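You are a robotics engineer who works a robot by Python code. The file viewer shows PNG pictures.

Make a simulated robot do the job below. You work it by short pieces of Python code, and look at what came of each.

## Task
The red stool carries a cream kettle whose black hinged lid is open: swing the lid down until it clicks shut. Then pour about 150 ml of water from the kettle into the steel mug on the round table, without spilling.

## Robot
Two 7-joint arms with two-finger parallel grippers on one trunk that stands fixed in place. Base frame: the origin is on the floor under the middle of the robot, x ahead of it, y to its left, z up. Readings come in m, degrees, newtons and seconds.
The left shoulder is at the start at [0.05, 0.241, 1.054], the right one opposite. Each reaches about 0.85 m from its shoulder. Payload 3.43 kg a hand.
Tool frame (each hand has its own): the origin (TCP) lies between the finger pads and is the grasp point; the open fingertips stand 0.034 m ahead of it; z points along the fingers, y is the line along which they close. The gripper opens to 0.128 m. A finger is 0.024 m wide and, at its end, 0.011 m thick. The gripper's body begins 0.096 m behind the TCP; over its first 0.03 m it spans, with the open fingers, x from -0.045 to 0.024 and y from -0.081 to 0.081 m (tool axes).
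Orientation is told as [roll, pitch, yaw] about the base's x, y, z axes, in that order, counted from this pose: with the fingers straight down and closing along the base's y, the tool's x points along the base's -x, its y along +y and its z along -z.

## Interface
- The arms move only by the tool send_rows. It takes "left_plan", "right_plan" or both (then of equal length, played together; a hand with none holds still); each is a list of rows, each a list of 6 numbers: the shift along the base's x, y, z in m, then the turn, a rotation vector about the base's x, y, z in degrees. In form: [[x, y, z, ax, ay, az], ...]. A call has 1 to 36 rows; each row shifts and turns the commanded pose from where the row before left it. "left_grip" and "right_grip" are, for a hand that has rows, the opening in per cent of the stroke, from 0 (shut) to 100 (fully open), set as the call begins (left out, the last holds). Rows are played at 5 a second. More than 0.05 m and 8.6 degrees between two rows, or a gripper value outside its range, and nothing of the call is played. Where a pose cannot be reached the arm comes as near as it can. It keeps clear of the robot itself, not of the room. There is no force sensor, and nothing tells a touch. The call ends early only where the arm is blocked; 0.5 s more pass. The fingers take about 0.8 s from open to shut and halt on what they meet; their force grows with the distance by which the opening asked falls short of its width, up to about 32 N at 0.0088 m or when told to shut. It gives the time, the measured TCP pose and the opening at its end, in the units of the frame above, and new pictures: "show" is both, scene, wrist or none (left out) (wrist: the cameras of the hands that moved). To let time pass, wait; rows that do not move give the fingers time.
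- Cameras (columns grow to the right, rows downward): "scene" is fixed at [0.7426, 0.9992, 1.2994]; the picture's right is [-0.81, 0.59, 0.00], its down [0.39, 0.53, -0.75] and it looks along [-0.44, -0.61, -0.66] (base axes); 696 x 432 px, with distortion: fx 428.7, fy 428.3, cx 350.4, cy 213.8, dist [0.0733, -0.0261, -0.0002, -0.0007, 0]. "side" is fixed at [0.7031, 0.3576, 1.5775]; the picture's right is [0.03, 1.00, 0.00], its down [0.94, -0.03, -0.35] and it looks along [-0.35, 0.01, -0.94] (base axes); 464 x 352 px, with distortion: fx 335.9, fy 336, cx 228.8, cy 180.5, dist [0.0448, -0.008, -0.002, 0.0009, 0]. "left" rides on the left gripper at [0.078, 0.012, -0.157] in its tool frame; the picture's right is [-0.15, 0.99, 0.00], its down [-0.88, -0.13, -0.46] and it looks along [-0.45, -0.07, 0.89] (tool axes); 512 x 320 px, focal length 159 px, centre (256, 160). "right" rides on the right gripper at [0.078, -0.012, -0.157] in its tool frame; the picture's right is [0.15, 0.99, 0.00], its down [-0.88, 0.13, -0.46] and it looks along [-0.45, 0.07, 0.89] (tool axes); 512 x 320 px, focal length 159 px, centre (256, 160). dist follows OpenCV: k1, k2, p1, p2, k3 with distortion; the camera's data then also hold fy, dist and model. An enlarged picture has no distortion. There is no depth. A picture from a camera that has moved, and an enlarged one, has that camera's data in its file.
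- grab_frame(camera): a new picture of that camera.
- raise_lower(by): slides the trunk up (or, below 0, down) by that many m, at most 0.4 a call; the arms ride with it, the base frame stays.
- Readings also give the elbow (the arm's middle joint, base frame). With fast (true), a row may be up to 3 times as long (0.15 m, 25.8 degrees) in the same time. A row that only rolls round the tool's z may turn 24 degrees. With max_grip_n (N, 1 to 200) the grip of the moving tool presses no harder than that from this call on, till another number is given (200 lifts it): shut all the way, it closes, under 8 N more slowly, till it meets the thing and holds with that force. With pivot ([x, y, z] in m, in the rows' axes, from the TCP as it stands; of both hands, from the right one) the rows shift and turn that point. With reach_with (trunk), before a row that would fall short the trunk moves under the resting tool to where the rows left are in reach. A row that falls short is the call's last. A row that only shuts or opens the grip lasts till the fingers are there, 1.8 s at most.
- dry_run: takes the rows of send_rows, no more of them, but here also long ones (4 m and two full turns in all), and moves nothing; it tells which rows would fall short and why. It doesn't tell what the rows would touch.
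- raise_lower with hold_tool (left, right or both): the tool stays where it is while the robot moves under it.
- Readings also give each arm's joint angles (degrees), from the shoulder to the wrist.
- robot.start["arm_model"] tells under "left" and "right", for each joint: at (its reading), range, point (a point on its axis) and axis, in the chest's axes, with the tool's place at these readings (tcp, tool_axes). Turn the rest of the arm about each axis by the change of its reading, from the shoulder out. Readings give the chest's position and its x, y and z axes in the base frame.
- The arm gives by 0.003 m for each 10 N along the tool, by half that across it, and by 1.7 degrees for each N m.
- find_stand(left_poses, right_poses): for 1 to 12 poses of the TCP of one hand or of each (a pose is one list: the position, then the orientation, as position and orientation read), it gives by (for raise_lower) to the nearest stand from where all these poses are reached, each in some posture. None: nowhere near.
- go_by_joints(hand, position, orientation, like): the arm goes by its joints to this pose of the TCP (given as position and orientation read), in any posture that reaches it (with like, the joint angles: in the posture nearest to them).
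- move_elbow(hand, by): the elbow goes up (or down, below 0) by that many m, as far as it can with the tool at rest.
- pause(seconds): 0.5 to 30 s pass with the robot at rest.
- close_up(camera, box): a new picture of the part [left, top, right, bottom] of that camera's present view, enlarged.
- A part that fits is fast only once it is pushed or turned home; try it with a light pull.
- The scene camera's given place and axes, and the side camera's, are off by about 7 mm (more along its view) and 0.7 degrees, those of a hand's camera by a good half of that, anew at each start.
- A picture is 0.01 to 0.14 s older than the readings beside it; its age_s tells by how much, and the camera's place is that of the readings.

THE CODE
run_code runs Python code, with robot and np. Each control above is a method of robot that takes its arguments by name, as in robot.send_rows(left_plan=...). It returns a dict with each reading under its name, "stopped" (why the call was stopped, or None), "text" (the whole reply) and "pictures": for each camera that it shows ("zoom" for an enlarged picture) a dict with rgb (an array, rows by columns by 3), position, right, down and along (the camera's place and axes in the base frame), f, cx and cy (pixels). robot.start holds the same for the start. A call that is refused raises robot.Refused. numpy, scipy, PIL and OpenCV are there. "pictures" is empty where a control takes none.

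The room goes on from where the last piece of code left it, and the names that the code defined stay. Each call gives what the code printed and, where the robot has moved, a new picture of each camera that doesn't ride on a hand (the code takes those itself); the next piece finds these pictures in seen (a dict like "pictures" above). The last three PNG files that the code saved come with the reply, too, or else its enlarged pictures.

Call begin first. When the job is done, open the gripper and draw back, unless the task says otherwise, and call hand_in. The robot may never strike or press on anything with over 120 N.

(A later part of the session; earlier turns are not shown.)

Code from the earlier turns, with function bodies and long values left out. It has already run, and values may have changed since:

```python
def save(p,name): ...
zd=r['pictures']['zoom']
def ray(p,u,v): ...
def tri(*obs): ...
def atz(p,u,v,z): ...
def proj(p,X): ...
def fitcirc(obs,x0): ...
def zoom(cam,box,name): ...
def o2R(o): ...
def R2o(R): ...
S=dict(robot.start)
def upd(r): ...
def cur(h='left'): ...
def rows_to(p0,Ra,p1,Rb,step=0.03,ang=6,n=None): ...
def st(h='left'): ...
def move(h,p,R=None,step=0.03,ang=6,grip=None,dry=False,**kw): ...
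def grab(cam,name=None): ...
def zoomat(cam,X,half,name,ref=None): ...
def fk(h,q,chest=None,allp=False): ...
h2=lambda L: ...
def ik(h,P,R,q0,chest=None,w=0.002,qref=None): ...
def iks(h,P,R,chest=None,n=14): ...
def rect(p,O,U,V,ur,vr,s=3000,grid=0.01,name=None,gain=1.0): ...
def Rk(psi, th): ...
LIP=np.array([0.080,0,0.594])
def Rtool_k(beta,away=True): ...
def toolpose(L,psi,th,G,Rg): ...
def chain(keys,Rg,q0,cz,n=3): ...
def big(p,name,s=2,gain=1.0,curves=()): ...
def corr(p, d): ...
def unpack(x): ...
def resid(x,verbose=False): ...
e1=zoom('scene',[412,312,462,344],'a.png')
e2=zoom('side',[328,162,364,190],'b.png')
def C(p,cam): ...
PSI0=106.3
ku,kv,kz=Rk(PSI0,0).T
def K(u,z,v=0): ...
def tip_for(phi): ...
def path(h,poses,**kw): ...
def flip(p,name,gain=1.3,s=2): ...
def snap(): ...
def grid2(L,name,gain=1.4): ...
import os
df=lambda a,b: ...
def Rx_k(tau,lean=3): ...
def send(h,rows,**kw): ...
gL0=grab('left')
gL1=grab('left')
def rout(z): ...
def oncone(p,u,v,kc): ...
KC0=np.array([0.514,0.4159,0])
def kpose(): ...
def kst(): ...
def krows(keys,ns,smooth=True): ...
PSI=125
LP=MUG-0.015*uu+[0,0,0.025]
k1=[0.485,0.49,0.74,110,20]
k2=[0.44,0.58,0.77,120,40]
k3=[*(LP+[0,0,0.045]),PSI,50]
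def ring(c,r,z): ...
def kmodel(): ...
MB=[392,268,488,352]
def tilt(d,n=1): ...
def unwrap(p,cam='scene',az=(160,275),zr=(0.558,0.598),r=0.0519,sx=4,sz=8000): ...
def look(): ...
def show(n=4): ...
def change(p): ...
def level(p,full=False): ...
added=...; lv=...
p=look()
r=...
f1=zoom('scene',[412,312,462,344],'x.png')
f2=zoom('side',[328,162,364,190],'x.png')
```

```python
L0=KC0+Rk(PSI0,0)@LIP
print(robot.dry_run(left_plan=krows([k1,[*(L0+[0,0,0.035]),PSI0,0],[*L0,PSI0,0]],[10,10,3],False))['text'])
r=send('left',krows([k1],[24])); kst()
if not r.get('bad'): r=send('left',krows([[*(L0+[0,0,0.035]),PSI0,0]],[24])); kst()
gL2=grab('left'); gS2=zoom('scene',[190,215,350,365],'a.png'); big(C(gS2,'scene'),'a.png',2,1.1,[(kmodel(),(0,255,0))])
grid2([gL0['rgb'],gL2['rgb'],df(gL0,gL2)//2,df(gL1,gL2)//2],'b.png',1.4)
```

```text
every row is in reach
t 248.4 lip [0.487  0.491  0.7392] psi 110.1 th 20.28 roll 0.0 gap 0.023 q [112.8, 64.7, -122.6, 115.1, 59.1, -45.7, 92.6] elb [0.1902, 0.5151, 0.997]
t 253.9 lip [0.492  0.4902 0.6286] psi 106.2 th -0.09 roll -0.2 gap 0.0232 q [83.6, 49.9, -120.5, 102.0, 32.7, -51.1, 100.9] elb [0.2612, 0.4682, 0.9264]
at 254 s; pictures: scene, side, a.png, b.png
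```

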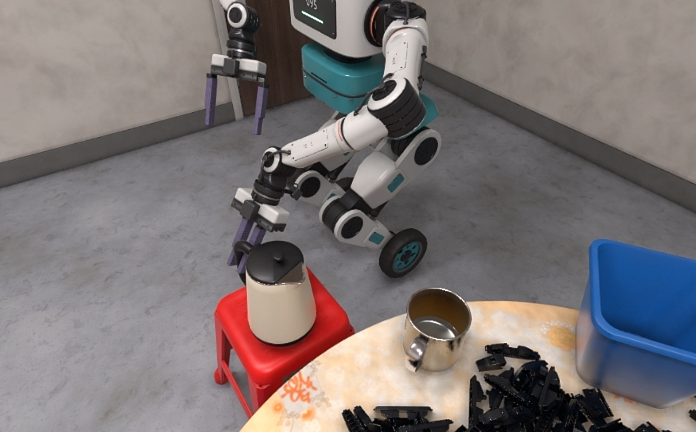

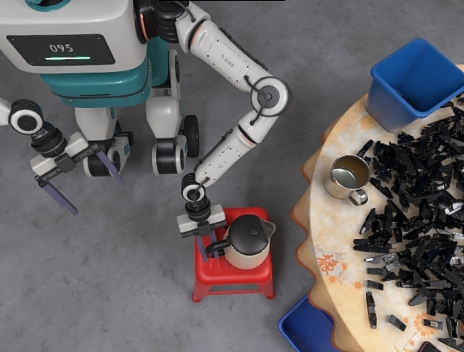

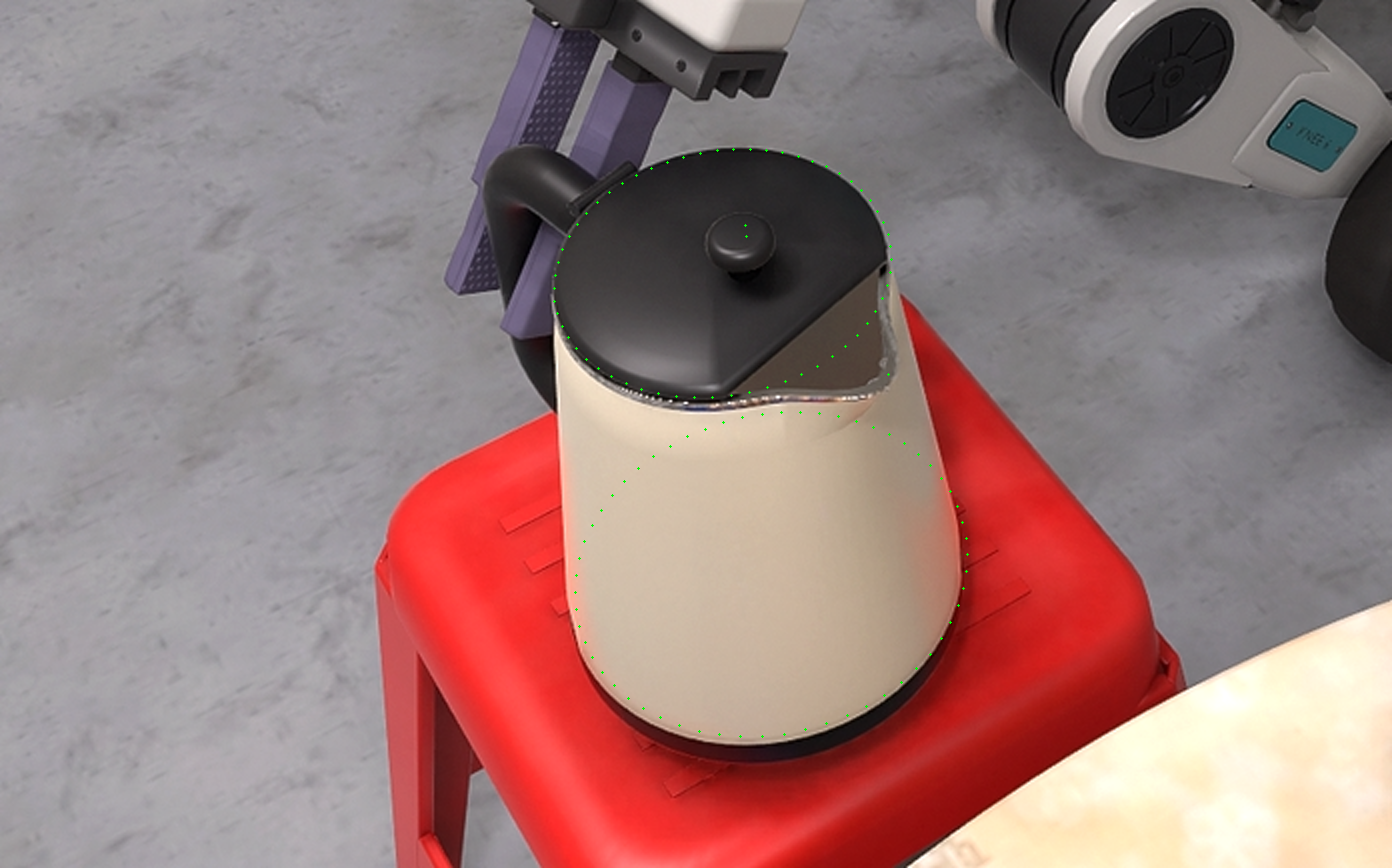

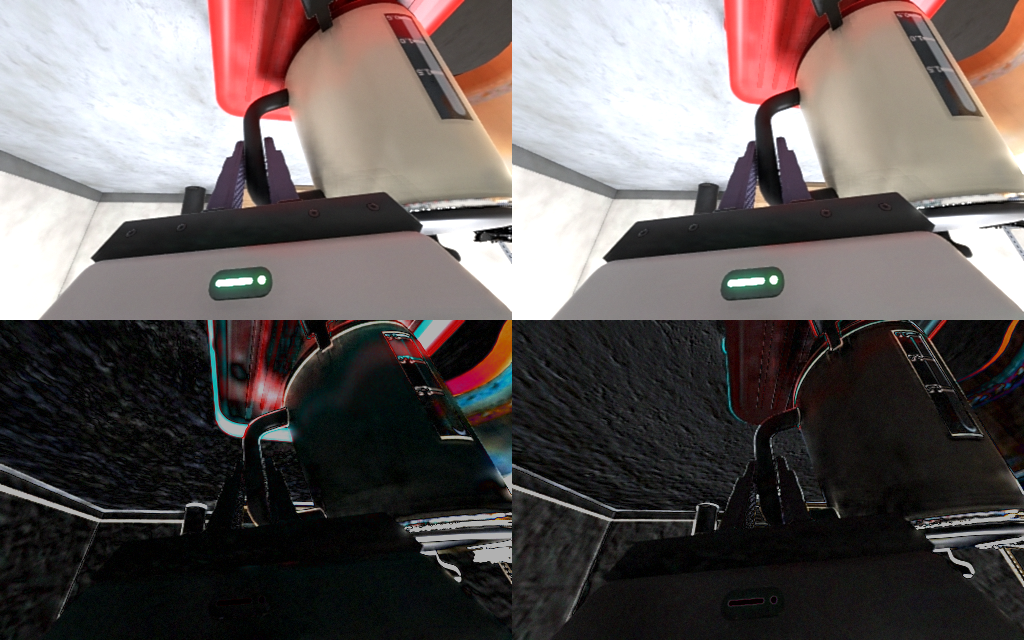

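```python
r=send('left',krows([[*(L0+[0,0,0.008]),PSI0,-0.5]],[10])); kst()
r=send('left',krows([[*(L0+[0,0,-0.001]),PSI0,0]],[8])); kst()
gL3=grab('left')
r=send('left',[[0,0,0,0,0,0]]*5,left_grip=22); st()
r=send('left',[[0,0,0,0,0,0]]*4,left_grip=35); st()
gL4=grab('left'); grid2([gL0['rgb'],gL3['rgb'],gL4['rgb']],'b.png',1.4)
gS3=zoom('scene',[190,215,350,365],'a.png')
```

```text
t 257.1 lip [0.4924 0.4932 0.6022] psi 106.1 th -0.57 roll 0.2 gap 0.0232 q [79.5, 48.1, -120.2, 98.1, 30.2, -49.4, 102.3] elb [0.2641, 0.4581, 0.9092]
t 258.8 lip [0.4906 0.4926 0.5987] psi 106.6 th -0.91 roll -0.3 gap 0.0232 q [78.4, 47.3, -119.8, 97.1, 29.1, -49.9, 103.3] elb [0.267, 0.457, 0.9038]
t 260.8 left [0.5457, 0.3004, 0.5269] [-3.9, -35.3, 18.5] gap 0.028 q [77.9, 47.8, -119.6, 97.0, 28.8, -48.9, 103.4] elb [0.262, 0.4604, 0.9012] chest [0.0004, 0.0002, 0.9589] stopped None
t 262.2 left [0.5443, 0.2984, 0.5271] [-3.9, -35.3, 18.5] gap 0.0453 q [77.8, 47.7, -119.5, 97.0, 28.8, -49.0, 103.5] elb [0.2667, 0.4601, 0.9006] chest [0.0004, 0.0002, 0.9589] stopped None
at 262 s; pictures: scene, side, b.png, a.png
```

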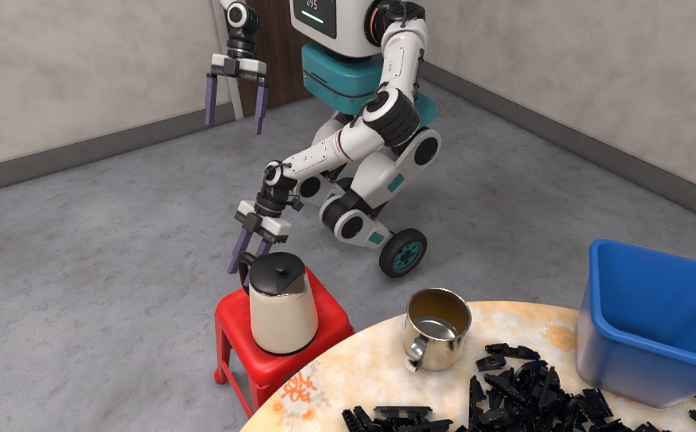

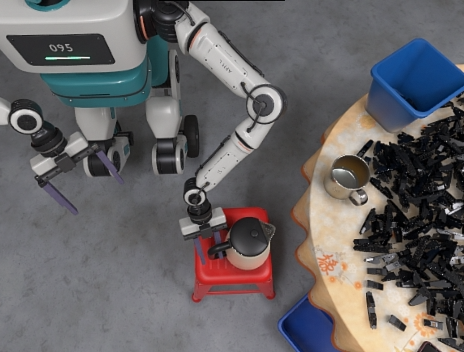

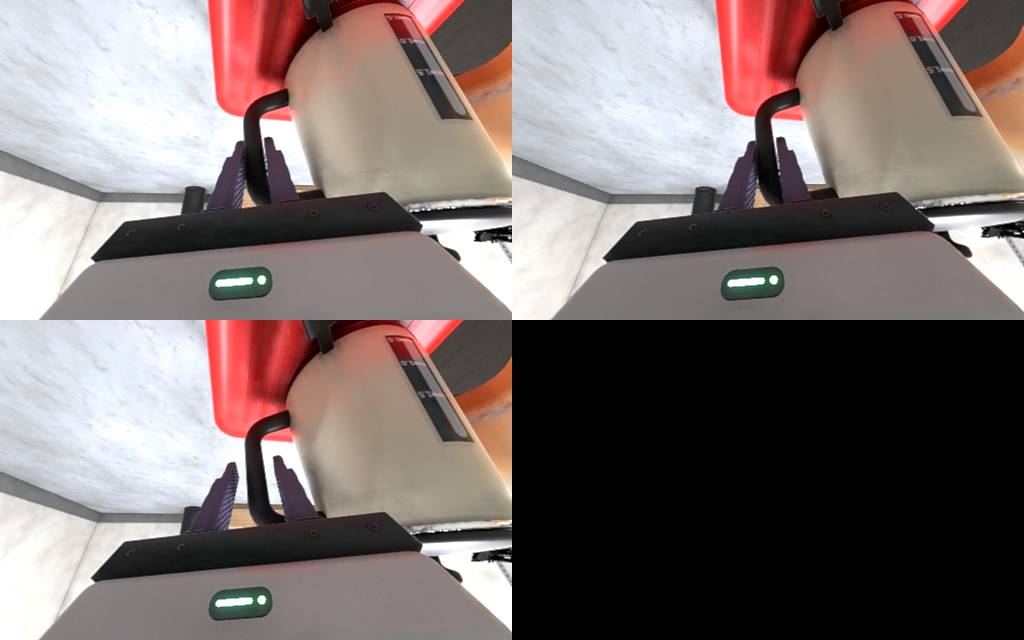

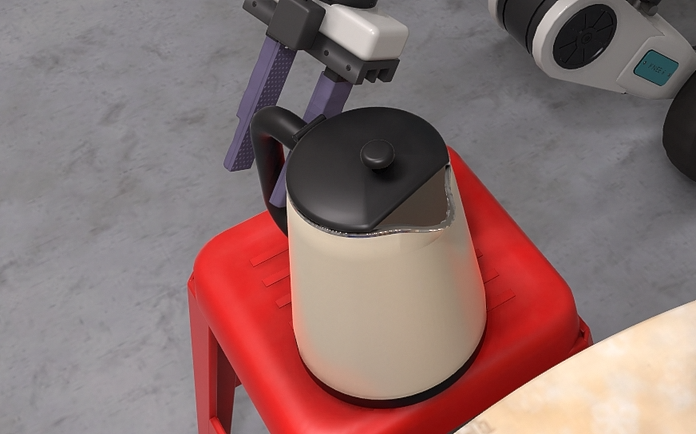

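```python
P,R=cur()
move('left',P-0.06*R[:,2],R,step=0.01)
move('left',P-0.14*R[:,2],R,step=0.02)
move('left',[0.40,0.345,0.60],o2R([0,-60,16]),dry=True)
```

```text
t 263.9 left [0.5122, 0.2909, 0.576] [-3.9, -35.3, 18.5] gap 0.0453 q [83.8, 54.0, -119.8, 111.0, 30.3, -56.8, 103.0] elb [0.2461, 0.4831, 0.9271] chest [-0.0002, 0.0001, 0.9572] stopped None
t 265.4 left [0.464, 0.2827, 0.6404] [-3.9, -35.3, 18.5] gap 0.0453 q [91.5, 61.6, -119.0, 127.4, 34.3, -66.8, 101.5] elb [0.2128, 0.5074, 0.9518] chest [0.0007, -0.0003, 0.9554] stopped None
every row is in reach
at 265 s; pictures: scene, side
```

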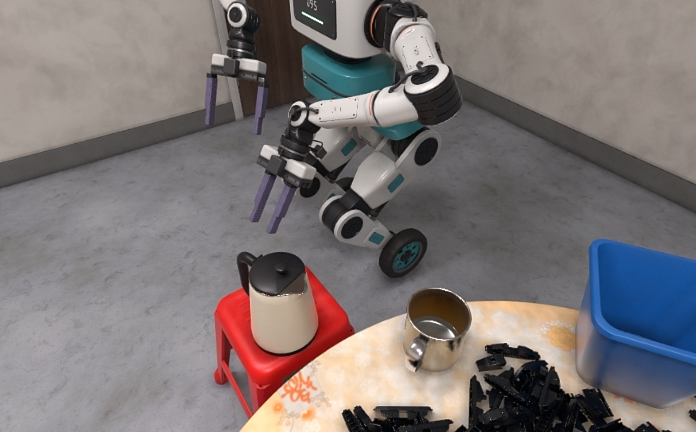

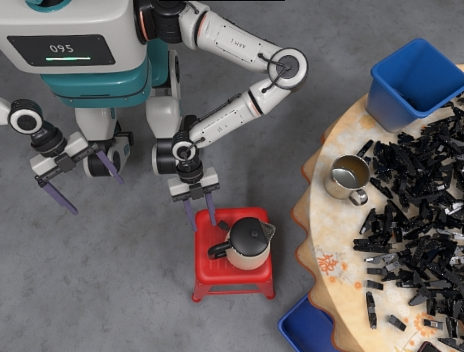

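```python
move('left',[0.40,0.30,0.63],o2R([0,-50,16]),step=0.02)
move('left',[0.385,0.355,0.595],o2R([0,-62,16]),step=0.02)
r=send('left',[[0,0,0,0,0,0]]*5,left_grip=100)
KC=KC0.copy()
pl=grab('left'); zp=zoomat('left',K(0,0.60),62,'a.png',pl); print(zp['position'])
_=rect(C(zp,'left'),KC,ku,kz,(-0.09,0.09),(0.565,0.64),name='b.png',gain=1.8,s=7000)
flip(zp,'a.png',1.6)
```

```text
t 266.7 left [0.3999, 0.3002, 0.6295] [0.0, -50.1, 16.0] gap 0.0453 q [77.8, 65.6, -125.7, 139.7, -1.3, -82.9, 115.1] elb [0.1879, 0.5199, 0.9169] chest [-0.0001, -0.0006, 0.9559] stopped None
t 267.9 left [0.3849, 0.3527, 0.5956] [0.0, -61.7, 16.0] gap 0.0453 q [58.7, 71.7, -123.7, 130.6, -30.3, -80.2, 123.9] elb [0.1393, 0.5293, 0.8891] chest [0.0001, 0.0, 0.9598] stopped None
[0.2149 0.3168 0.6017]
at 270 s; pictures: scene, side, b.png, a.png
```

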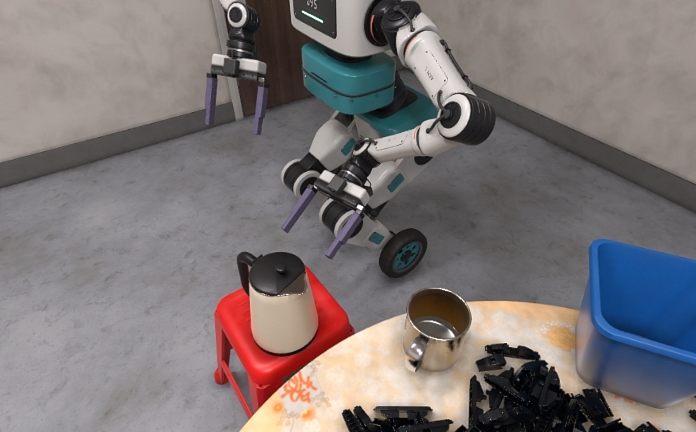

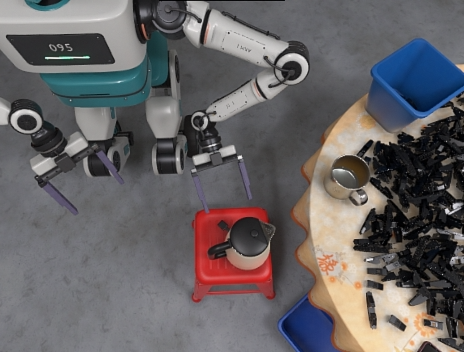

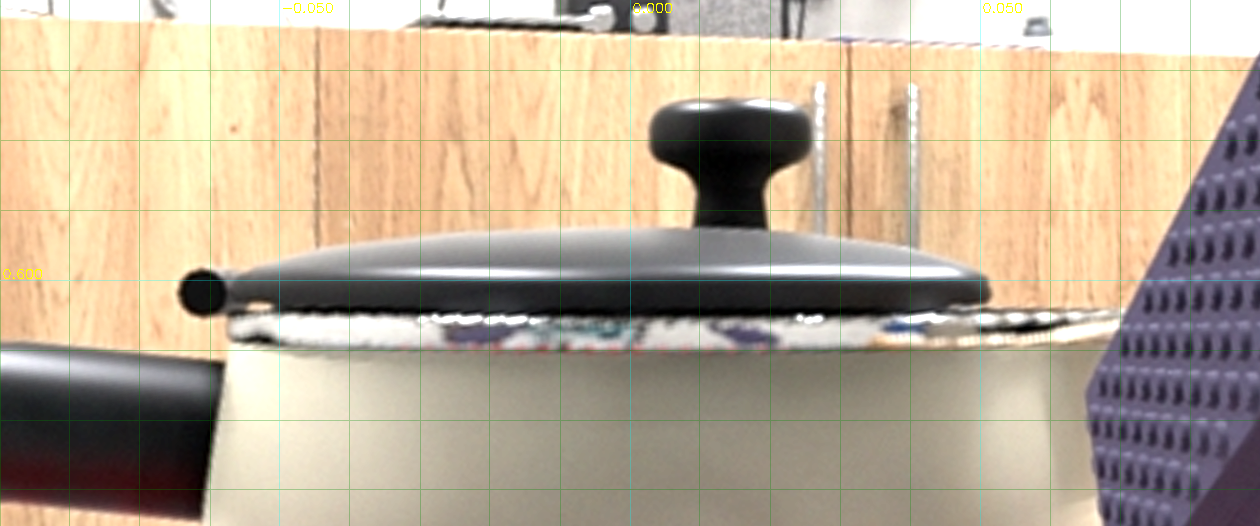

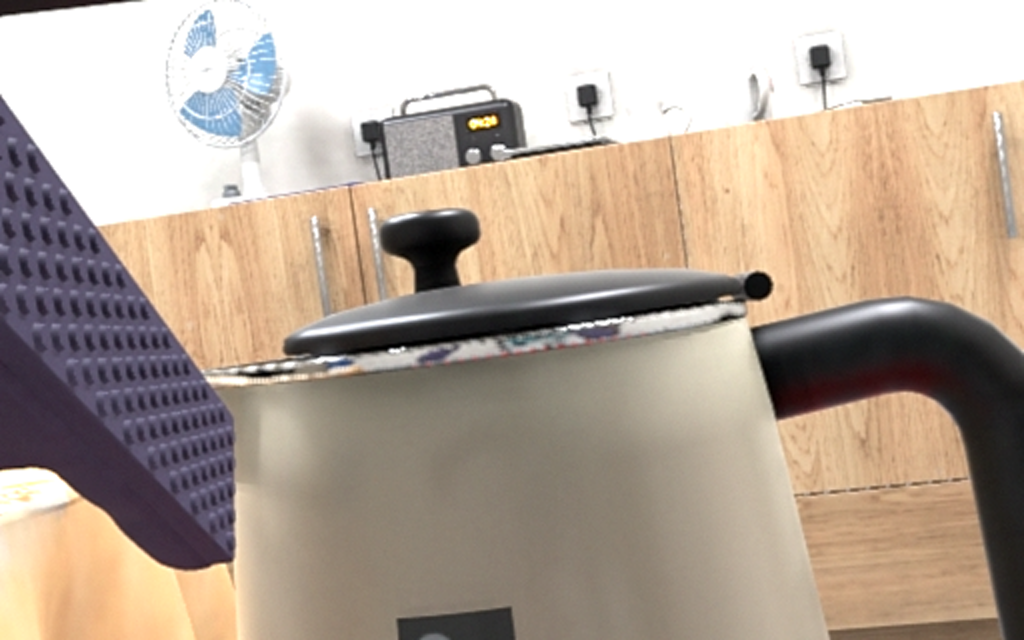

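```python
move('left',[0.38,0.35,0.68],o2R([0,-45,16]),step=0.02)
move('left',[0.42,0.36,0.80],o2R([0,-25,10]),step=0.025)
upd(robot.pause(seconds=2))
a=grab('scene'); b=grab('side')
sa=robot.start['pictures']['scene']; sb=robot.start['pictures']['side']
grid2([a['rgb'],df(a,sa)],'a.png',1)
n=zoom('side',[180,195,300,315],'x.png'); os.remove('x.png'); grid2([zd['rgb'],n['rgb']],'b.png',1.2)
p=zoom('scene',MB,'c.png'); print('level',level(p)); t2=zoom('scene',[230,270,520,432],'c.png')
```

```text
!!!!  ['left hand out of reach, approached as far as the arm can: row 4 (row 4: joint 4 at its end (1 is at the shoulder); short by 0.008 m and 1.0 degrees)']
t 271.1 left [0.3813, 0.3523, 0.6553] [-0.1, -49.6, 15.9] gap 0.1278 q [71.1, 84.7, -115.4, 143.7, -2.2, -70.8, 104.1] elb [0.0902, 0.5494, 0.9339] chest [0.0001, 0.0001, 0.9598] stopped None
!!!!  ['left hand out of reach, approached as far as the arm can: row 1 (row 1: joint 4 at its end (1 is at the shoulder); short by 0.022 m and 4.0 degrees)']
t 271.5 left [0.3832, 0.3513, 0.6573] [0.0, -49.6, 16.0] gap 0.1278 q [71.4, 84.7, -115.1, 143.8, -1.8, -70.8, 103.8] elb [0.0883, 0.5482, 0.9378] chest [0.0001, 0.0001, 0.9598] stopped None
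level 150.4
at 274 s; pictures: scene, side, a.png, b.png, c.png
```

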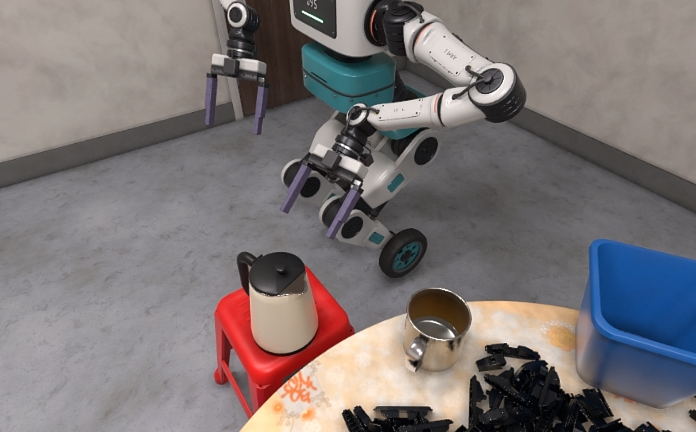

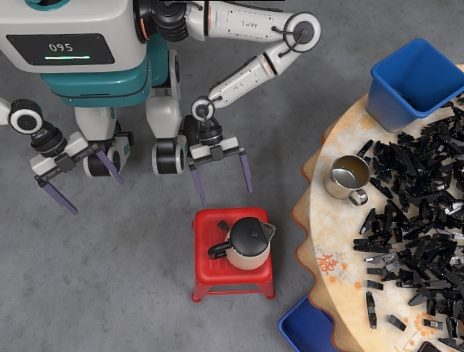

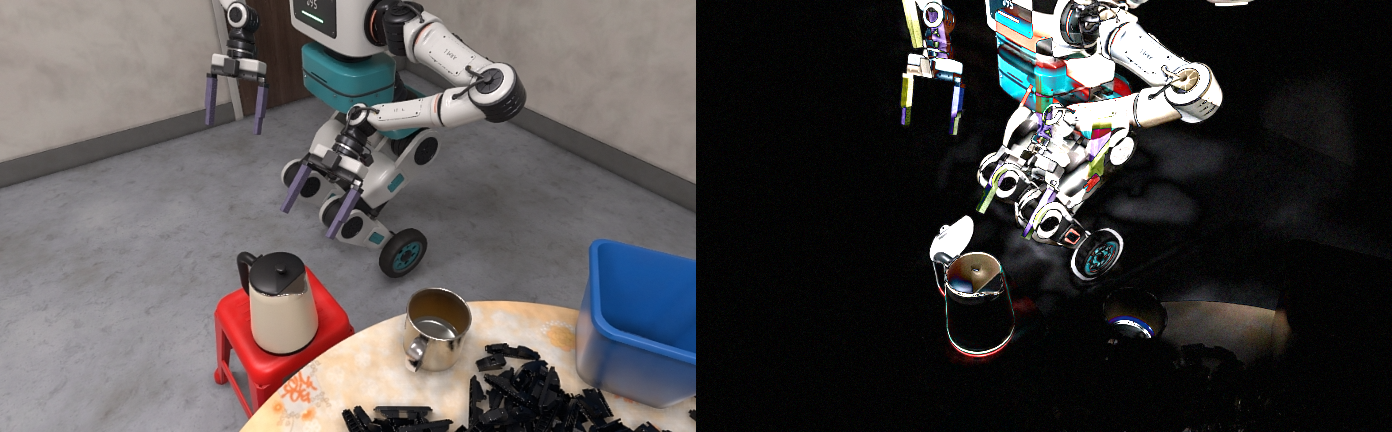

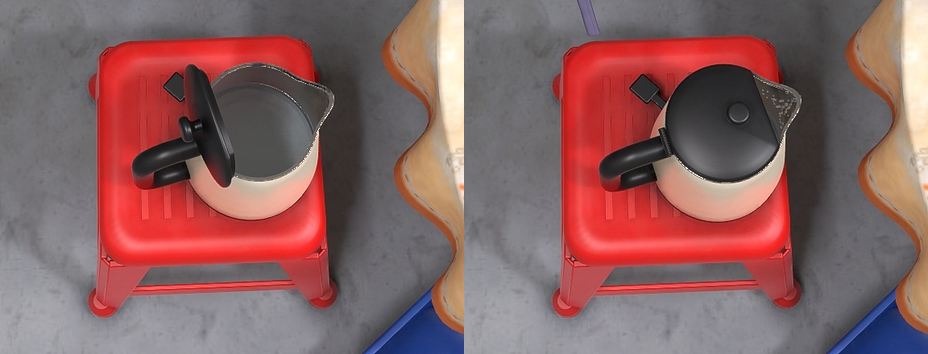

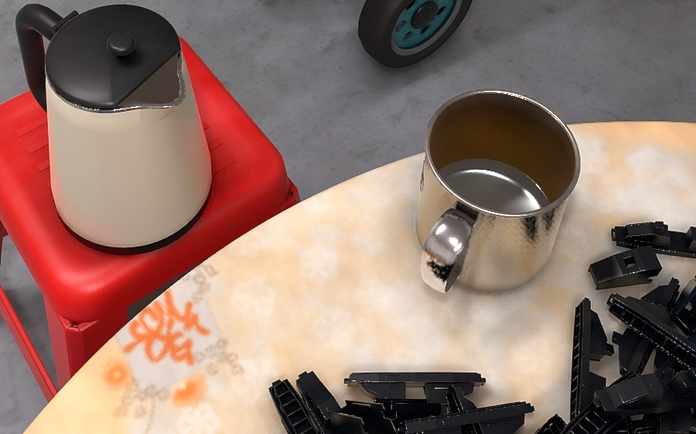

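```python
r=upd(robot.raise_lower(by=0.14)); st(); st('right')
```

```text
t 275.8 left [0.3831, 0.3528, 0.7956] [-0.1, -49.6, 16.0] gap 0.1278 q [73.8, 85.0, -117.2, 143.9, -1.4, -70.4, 103.6] elb [0.0913, 0.5484, 1.0774] chest [0.0005, -0.0003, 1.0983] stopped None
t 275.8 right [0.4002, 0.0013, 0.8814] [0.1, -29.9, 35.2] gap 0.1278 q [125.6, 15.4, -125.5, 126.8, -111.0, 42.5, -94.2] elb [0.3025, -0.3066, 1.2651] chest [0.0005, -0.0003, 1.0983] stopped None
at 276 s; pictures: scene, side
```

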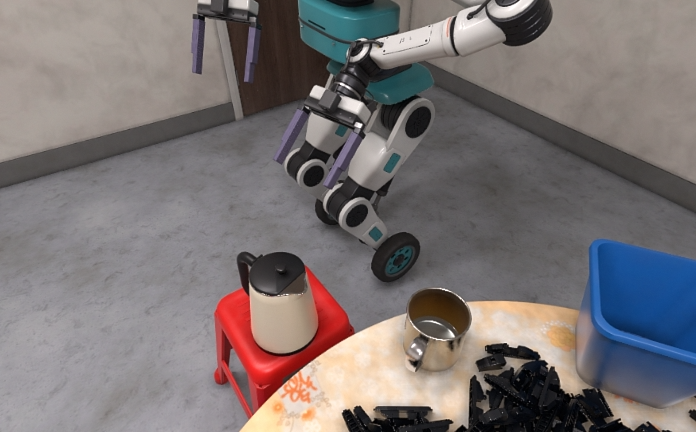

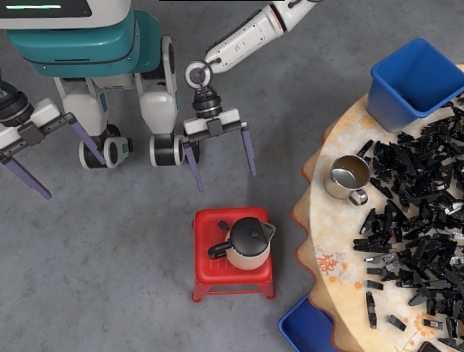

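Request:
hand_in()

```text
Handed in.
```

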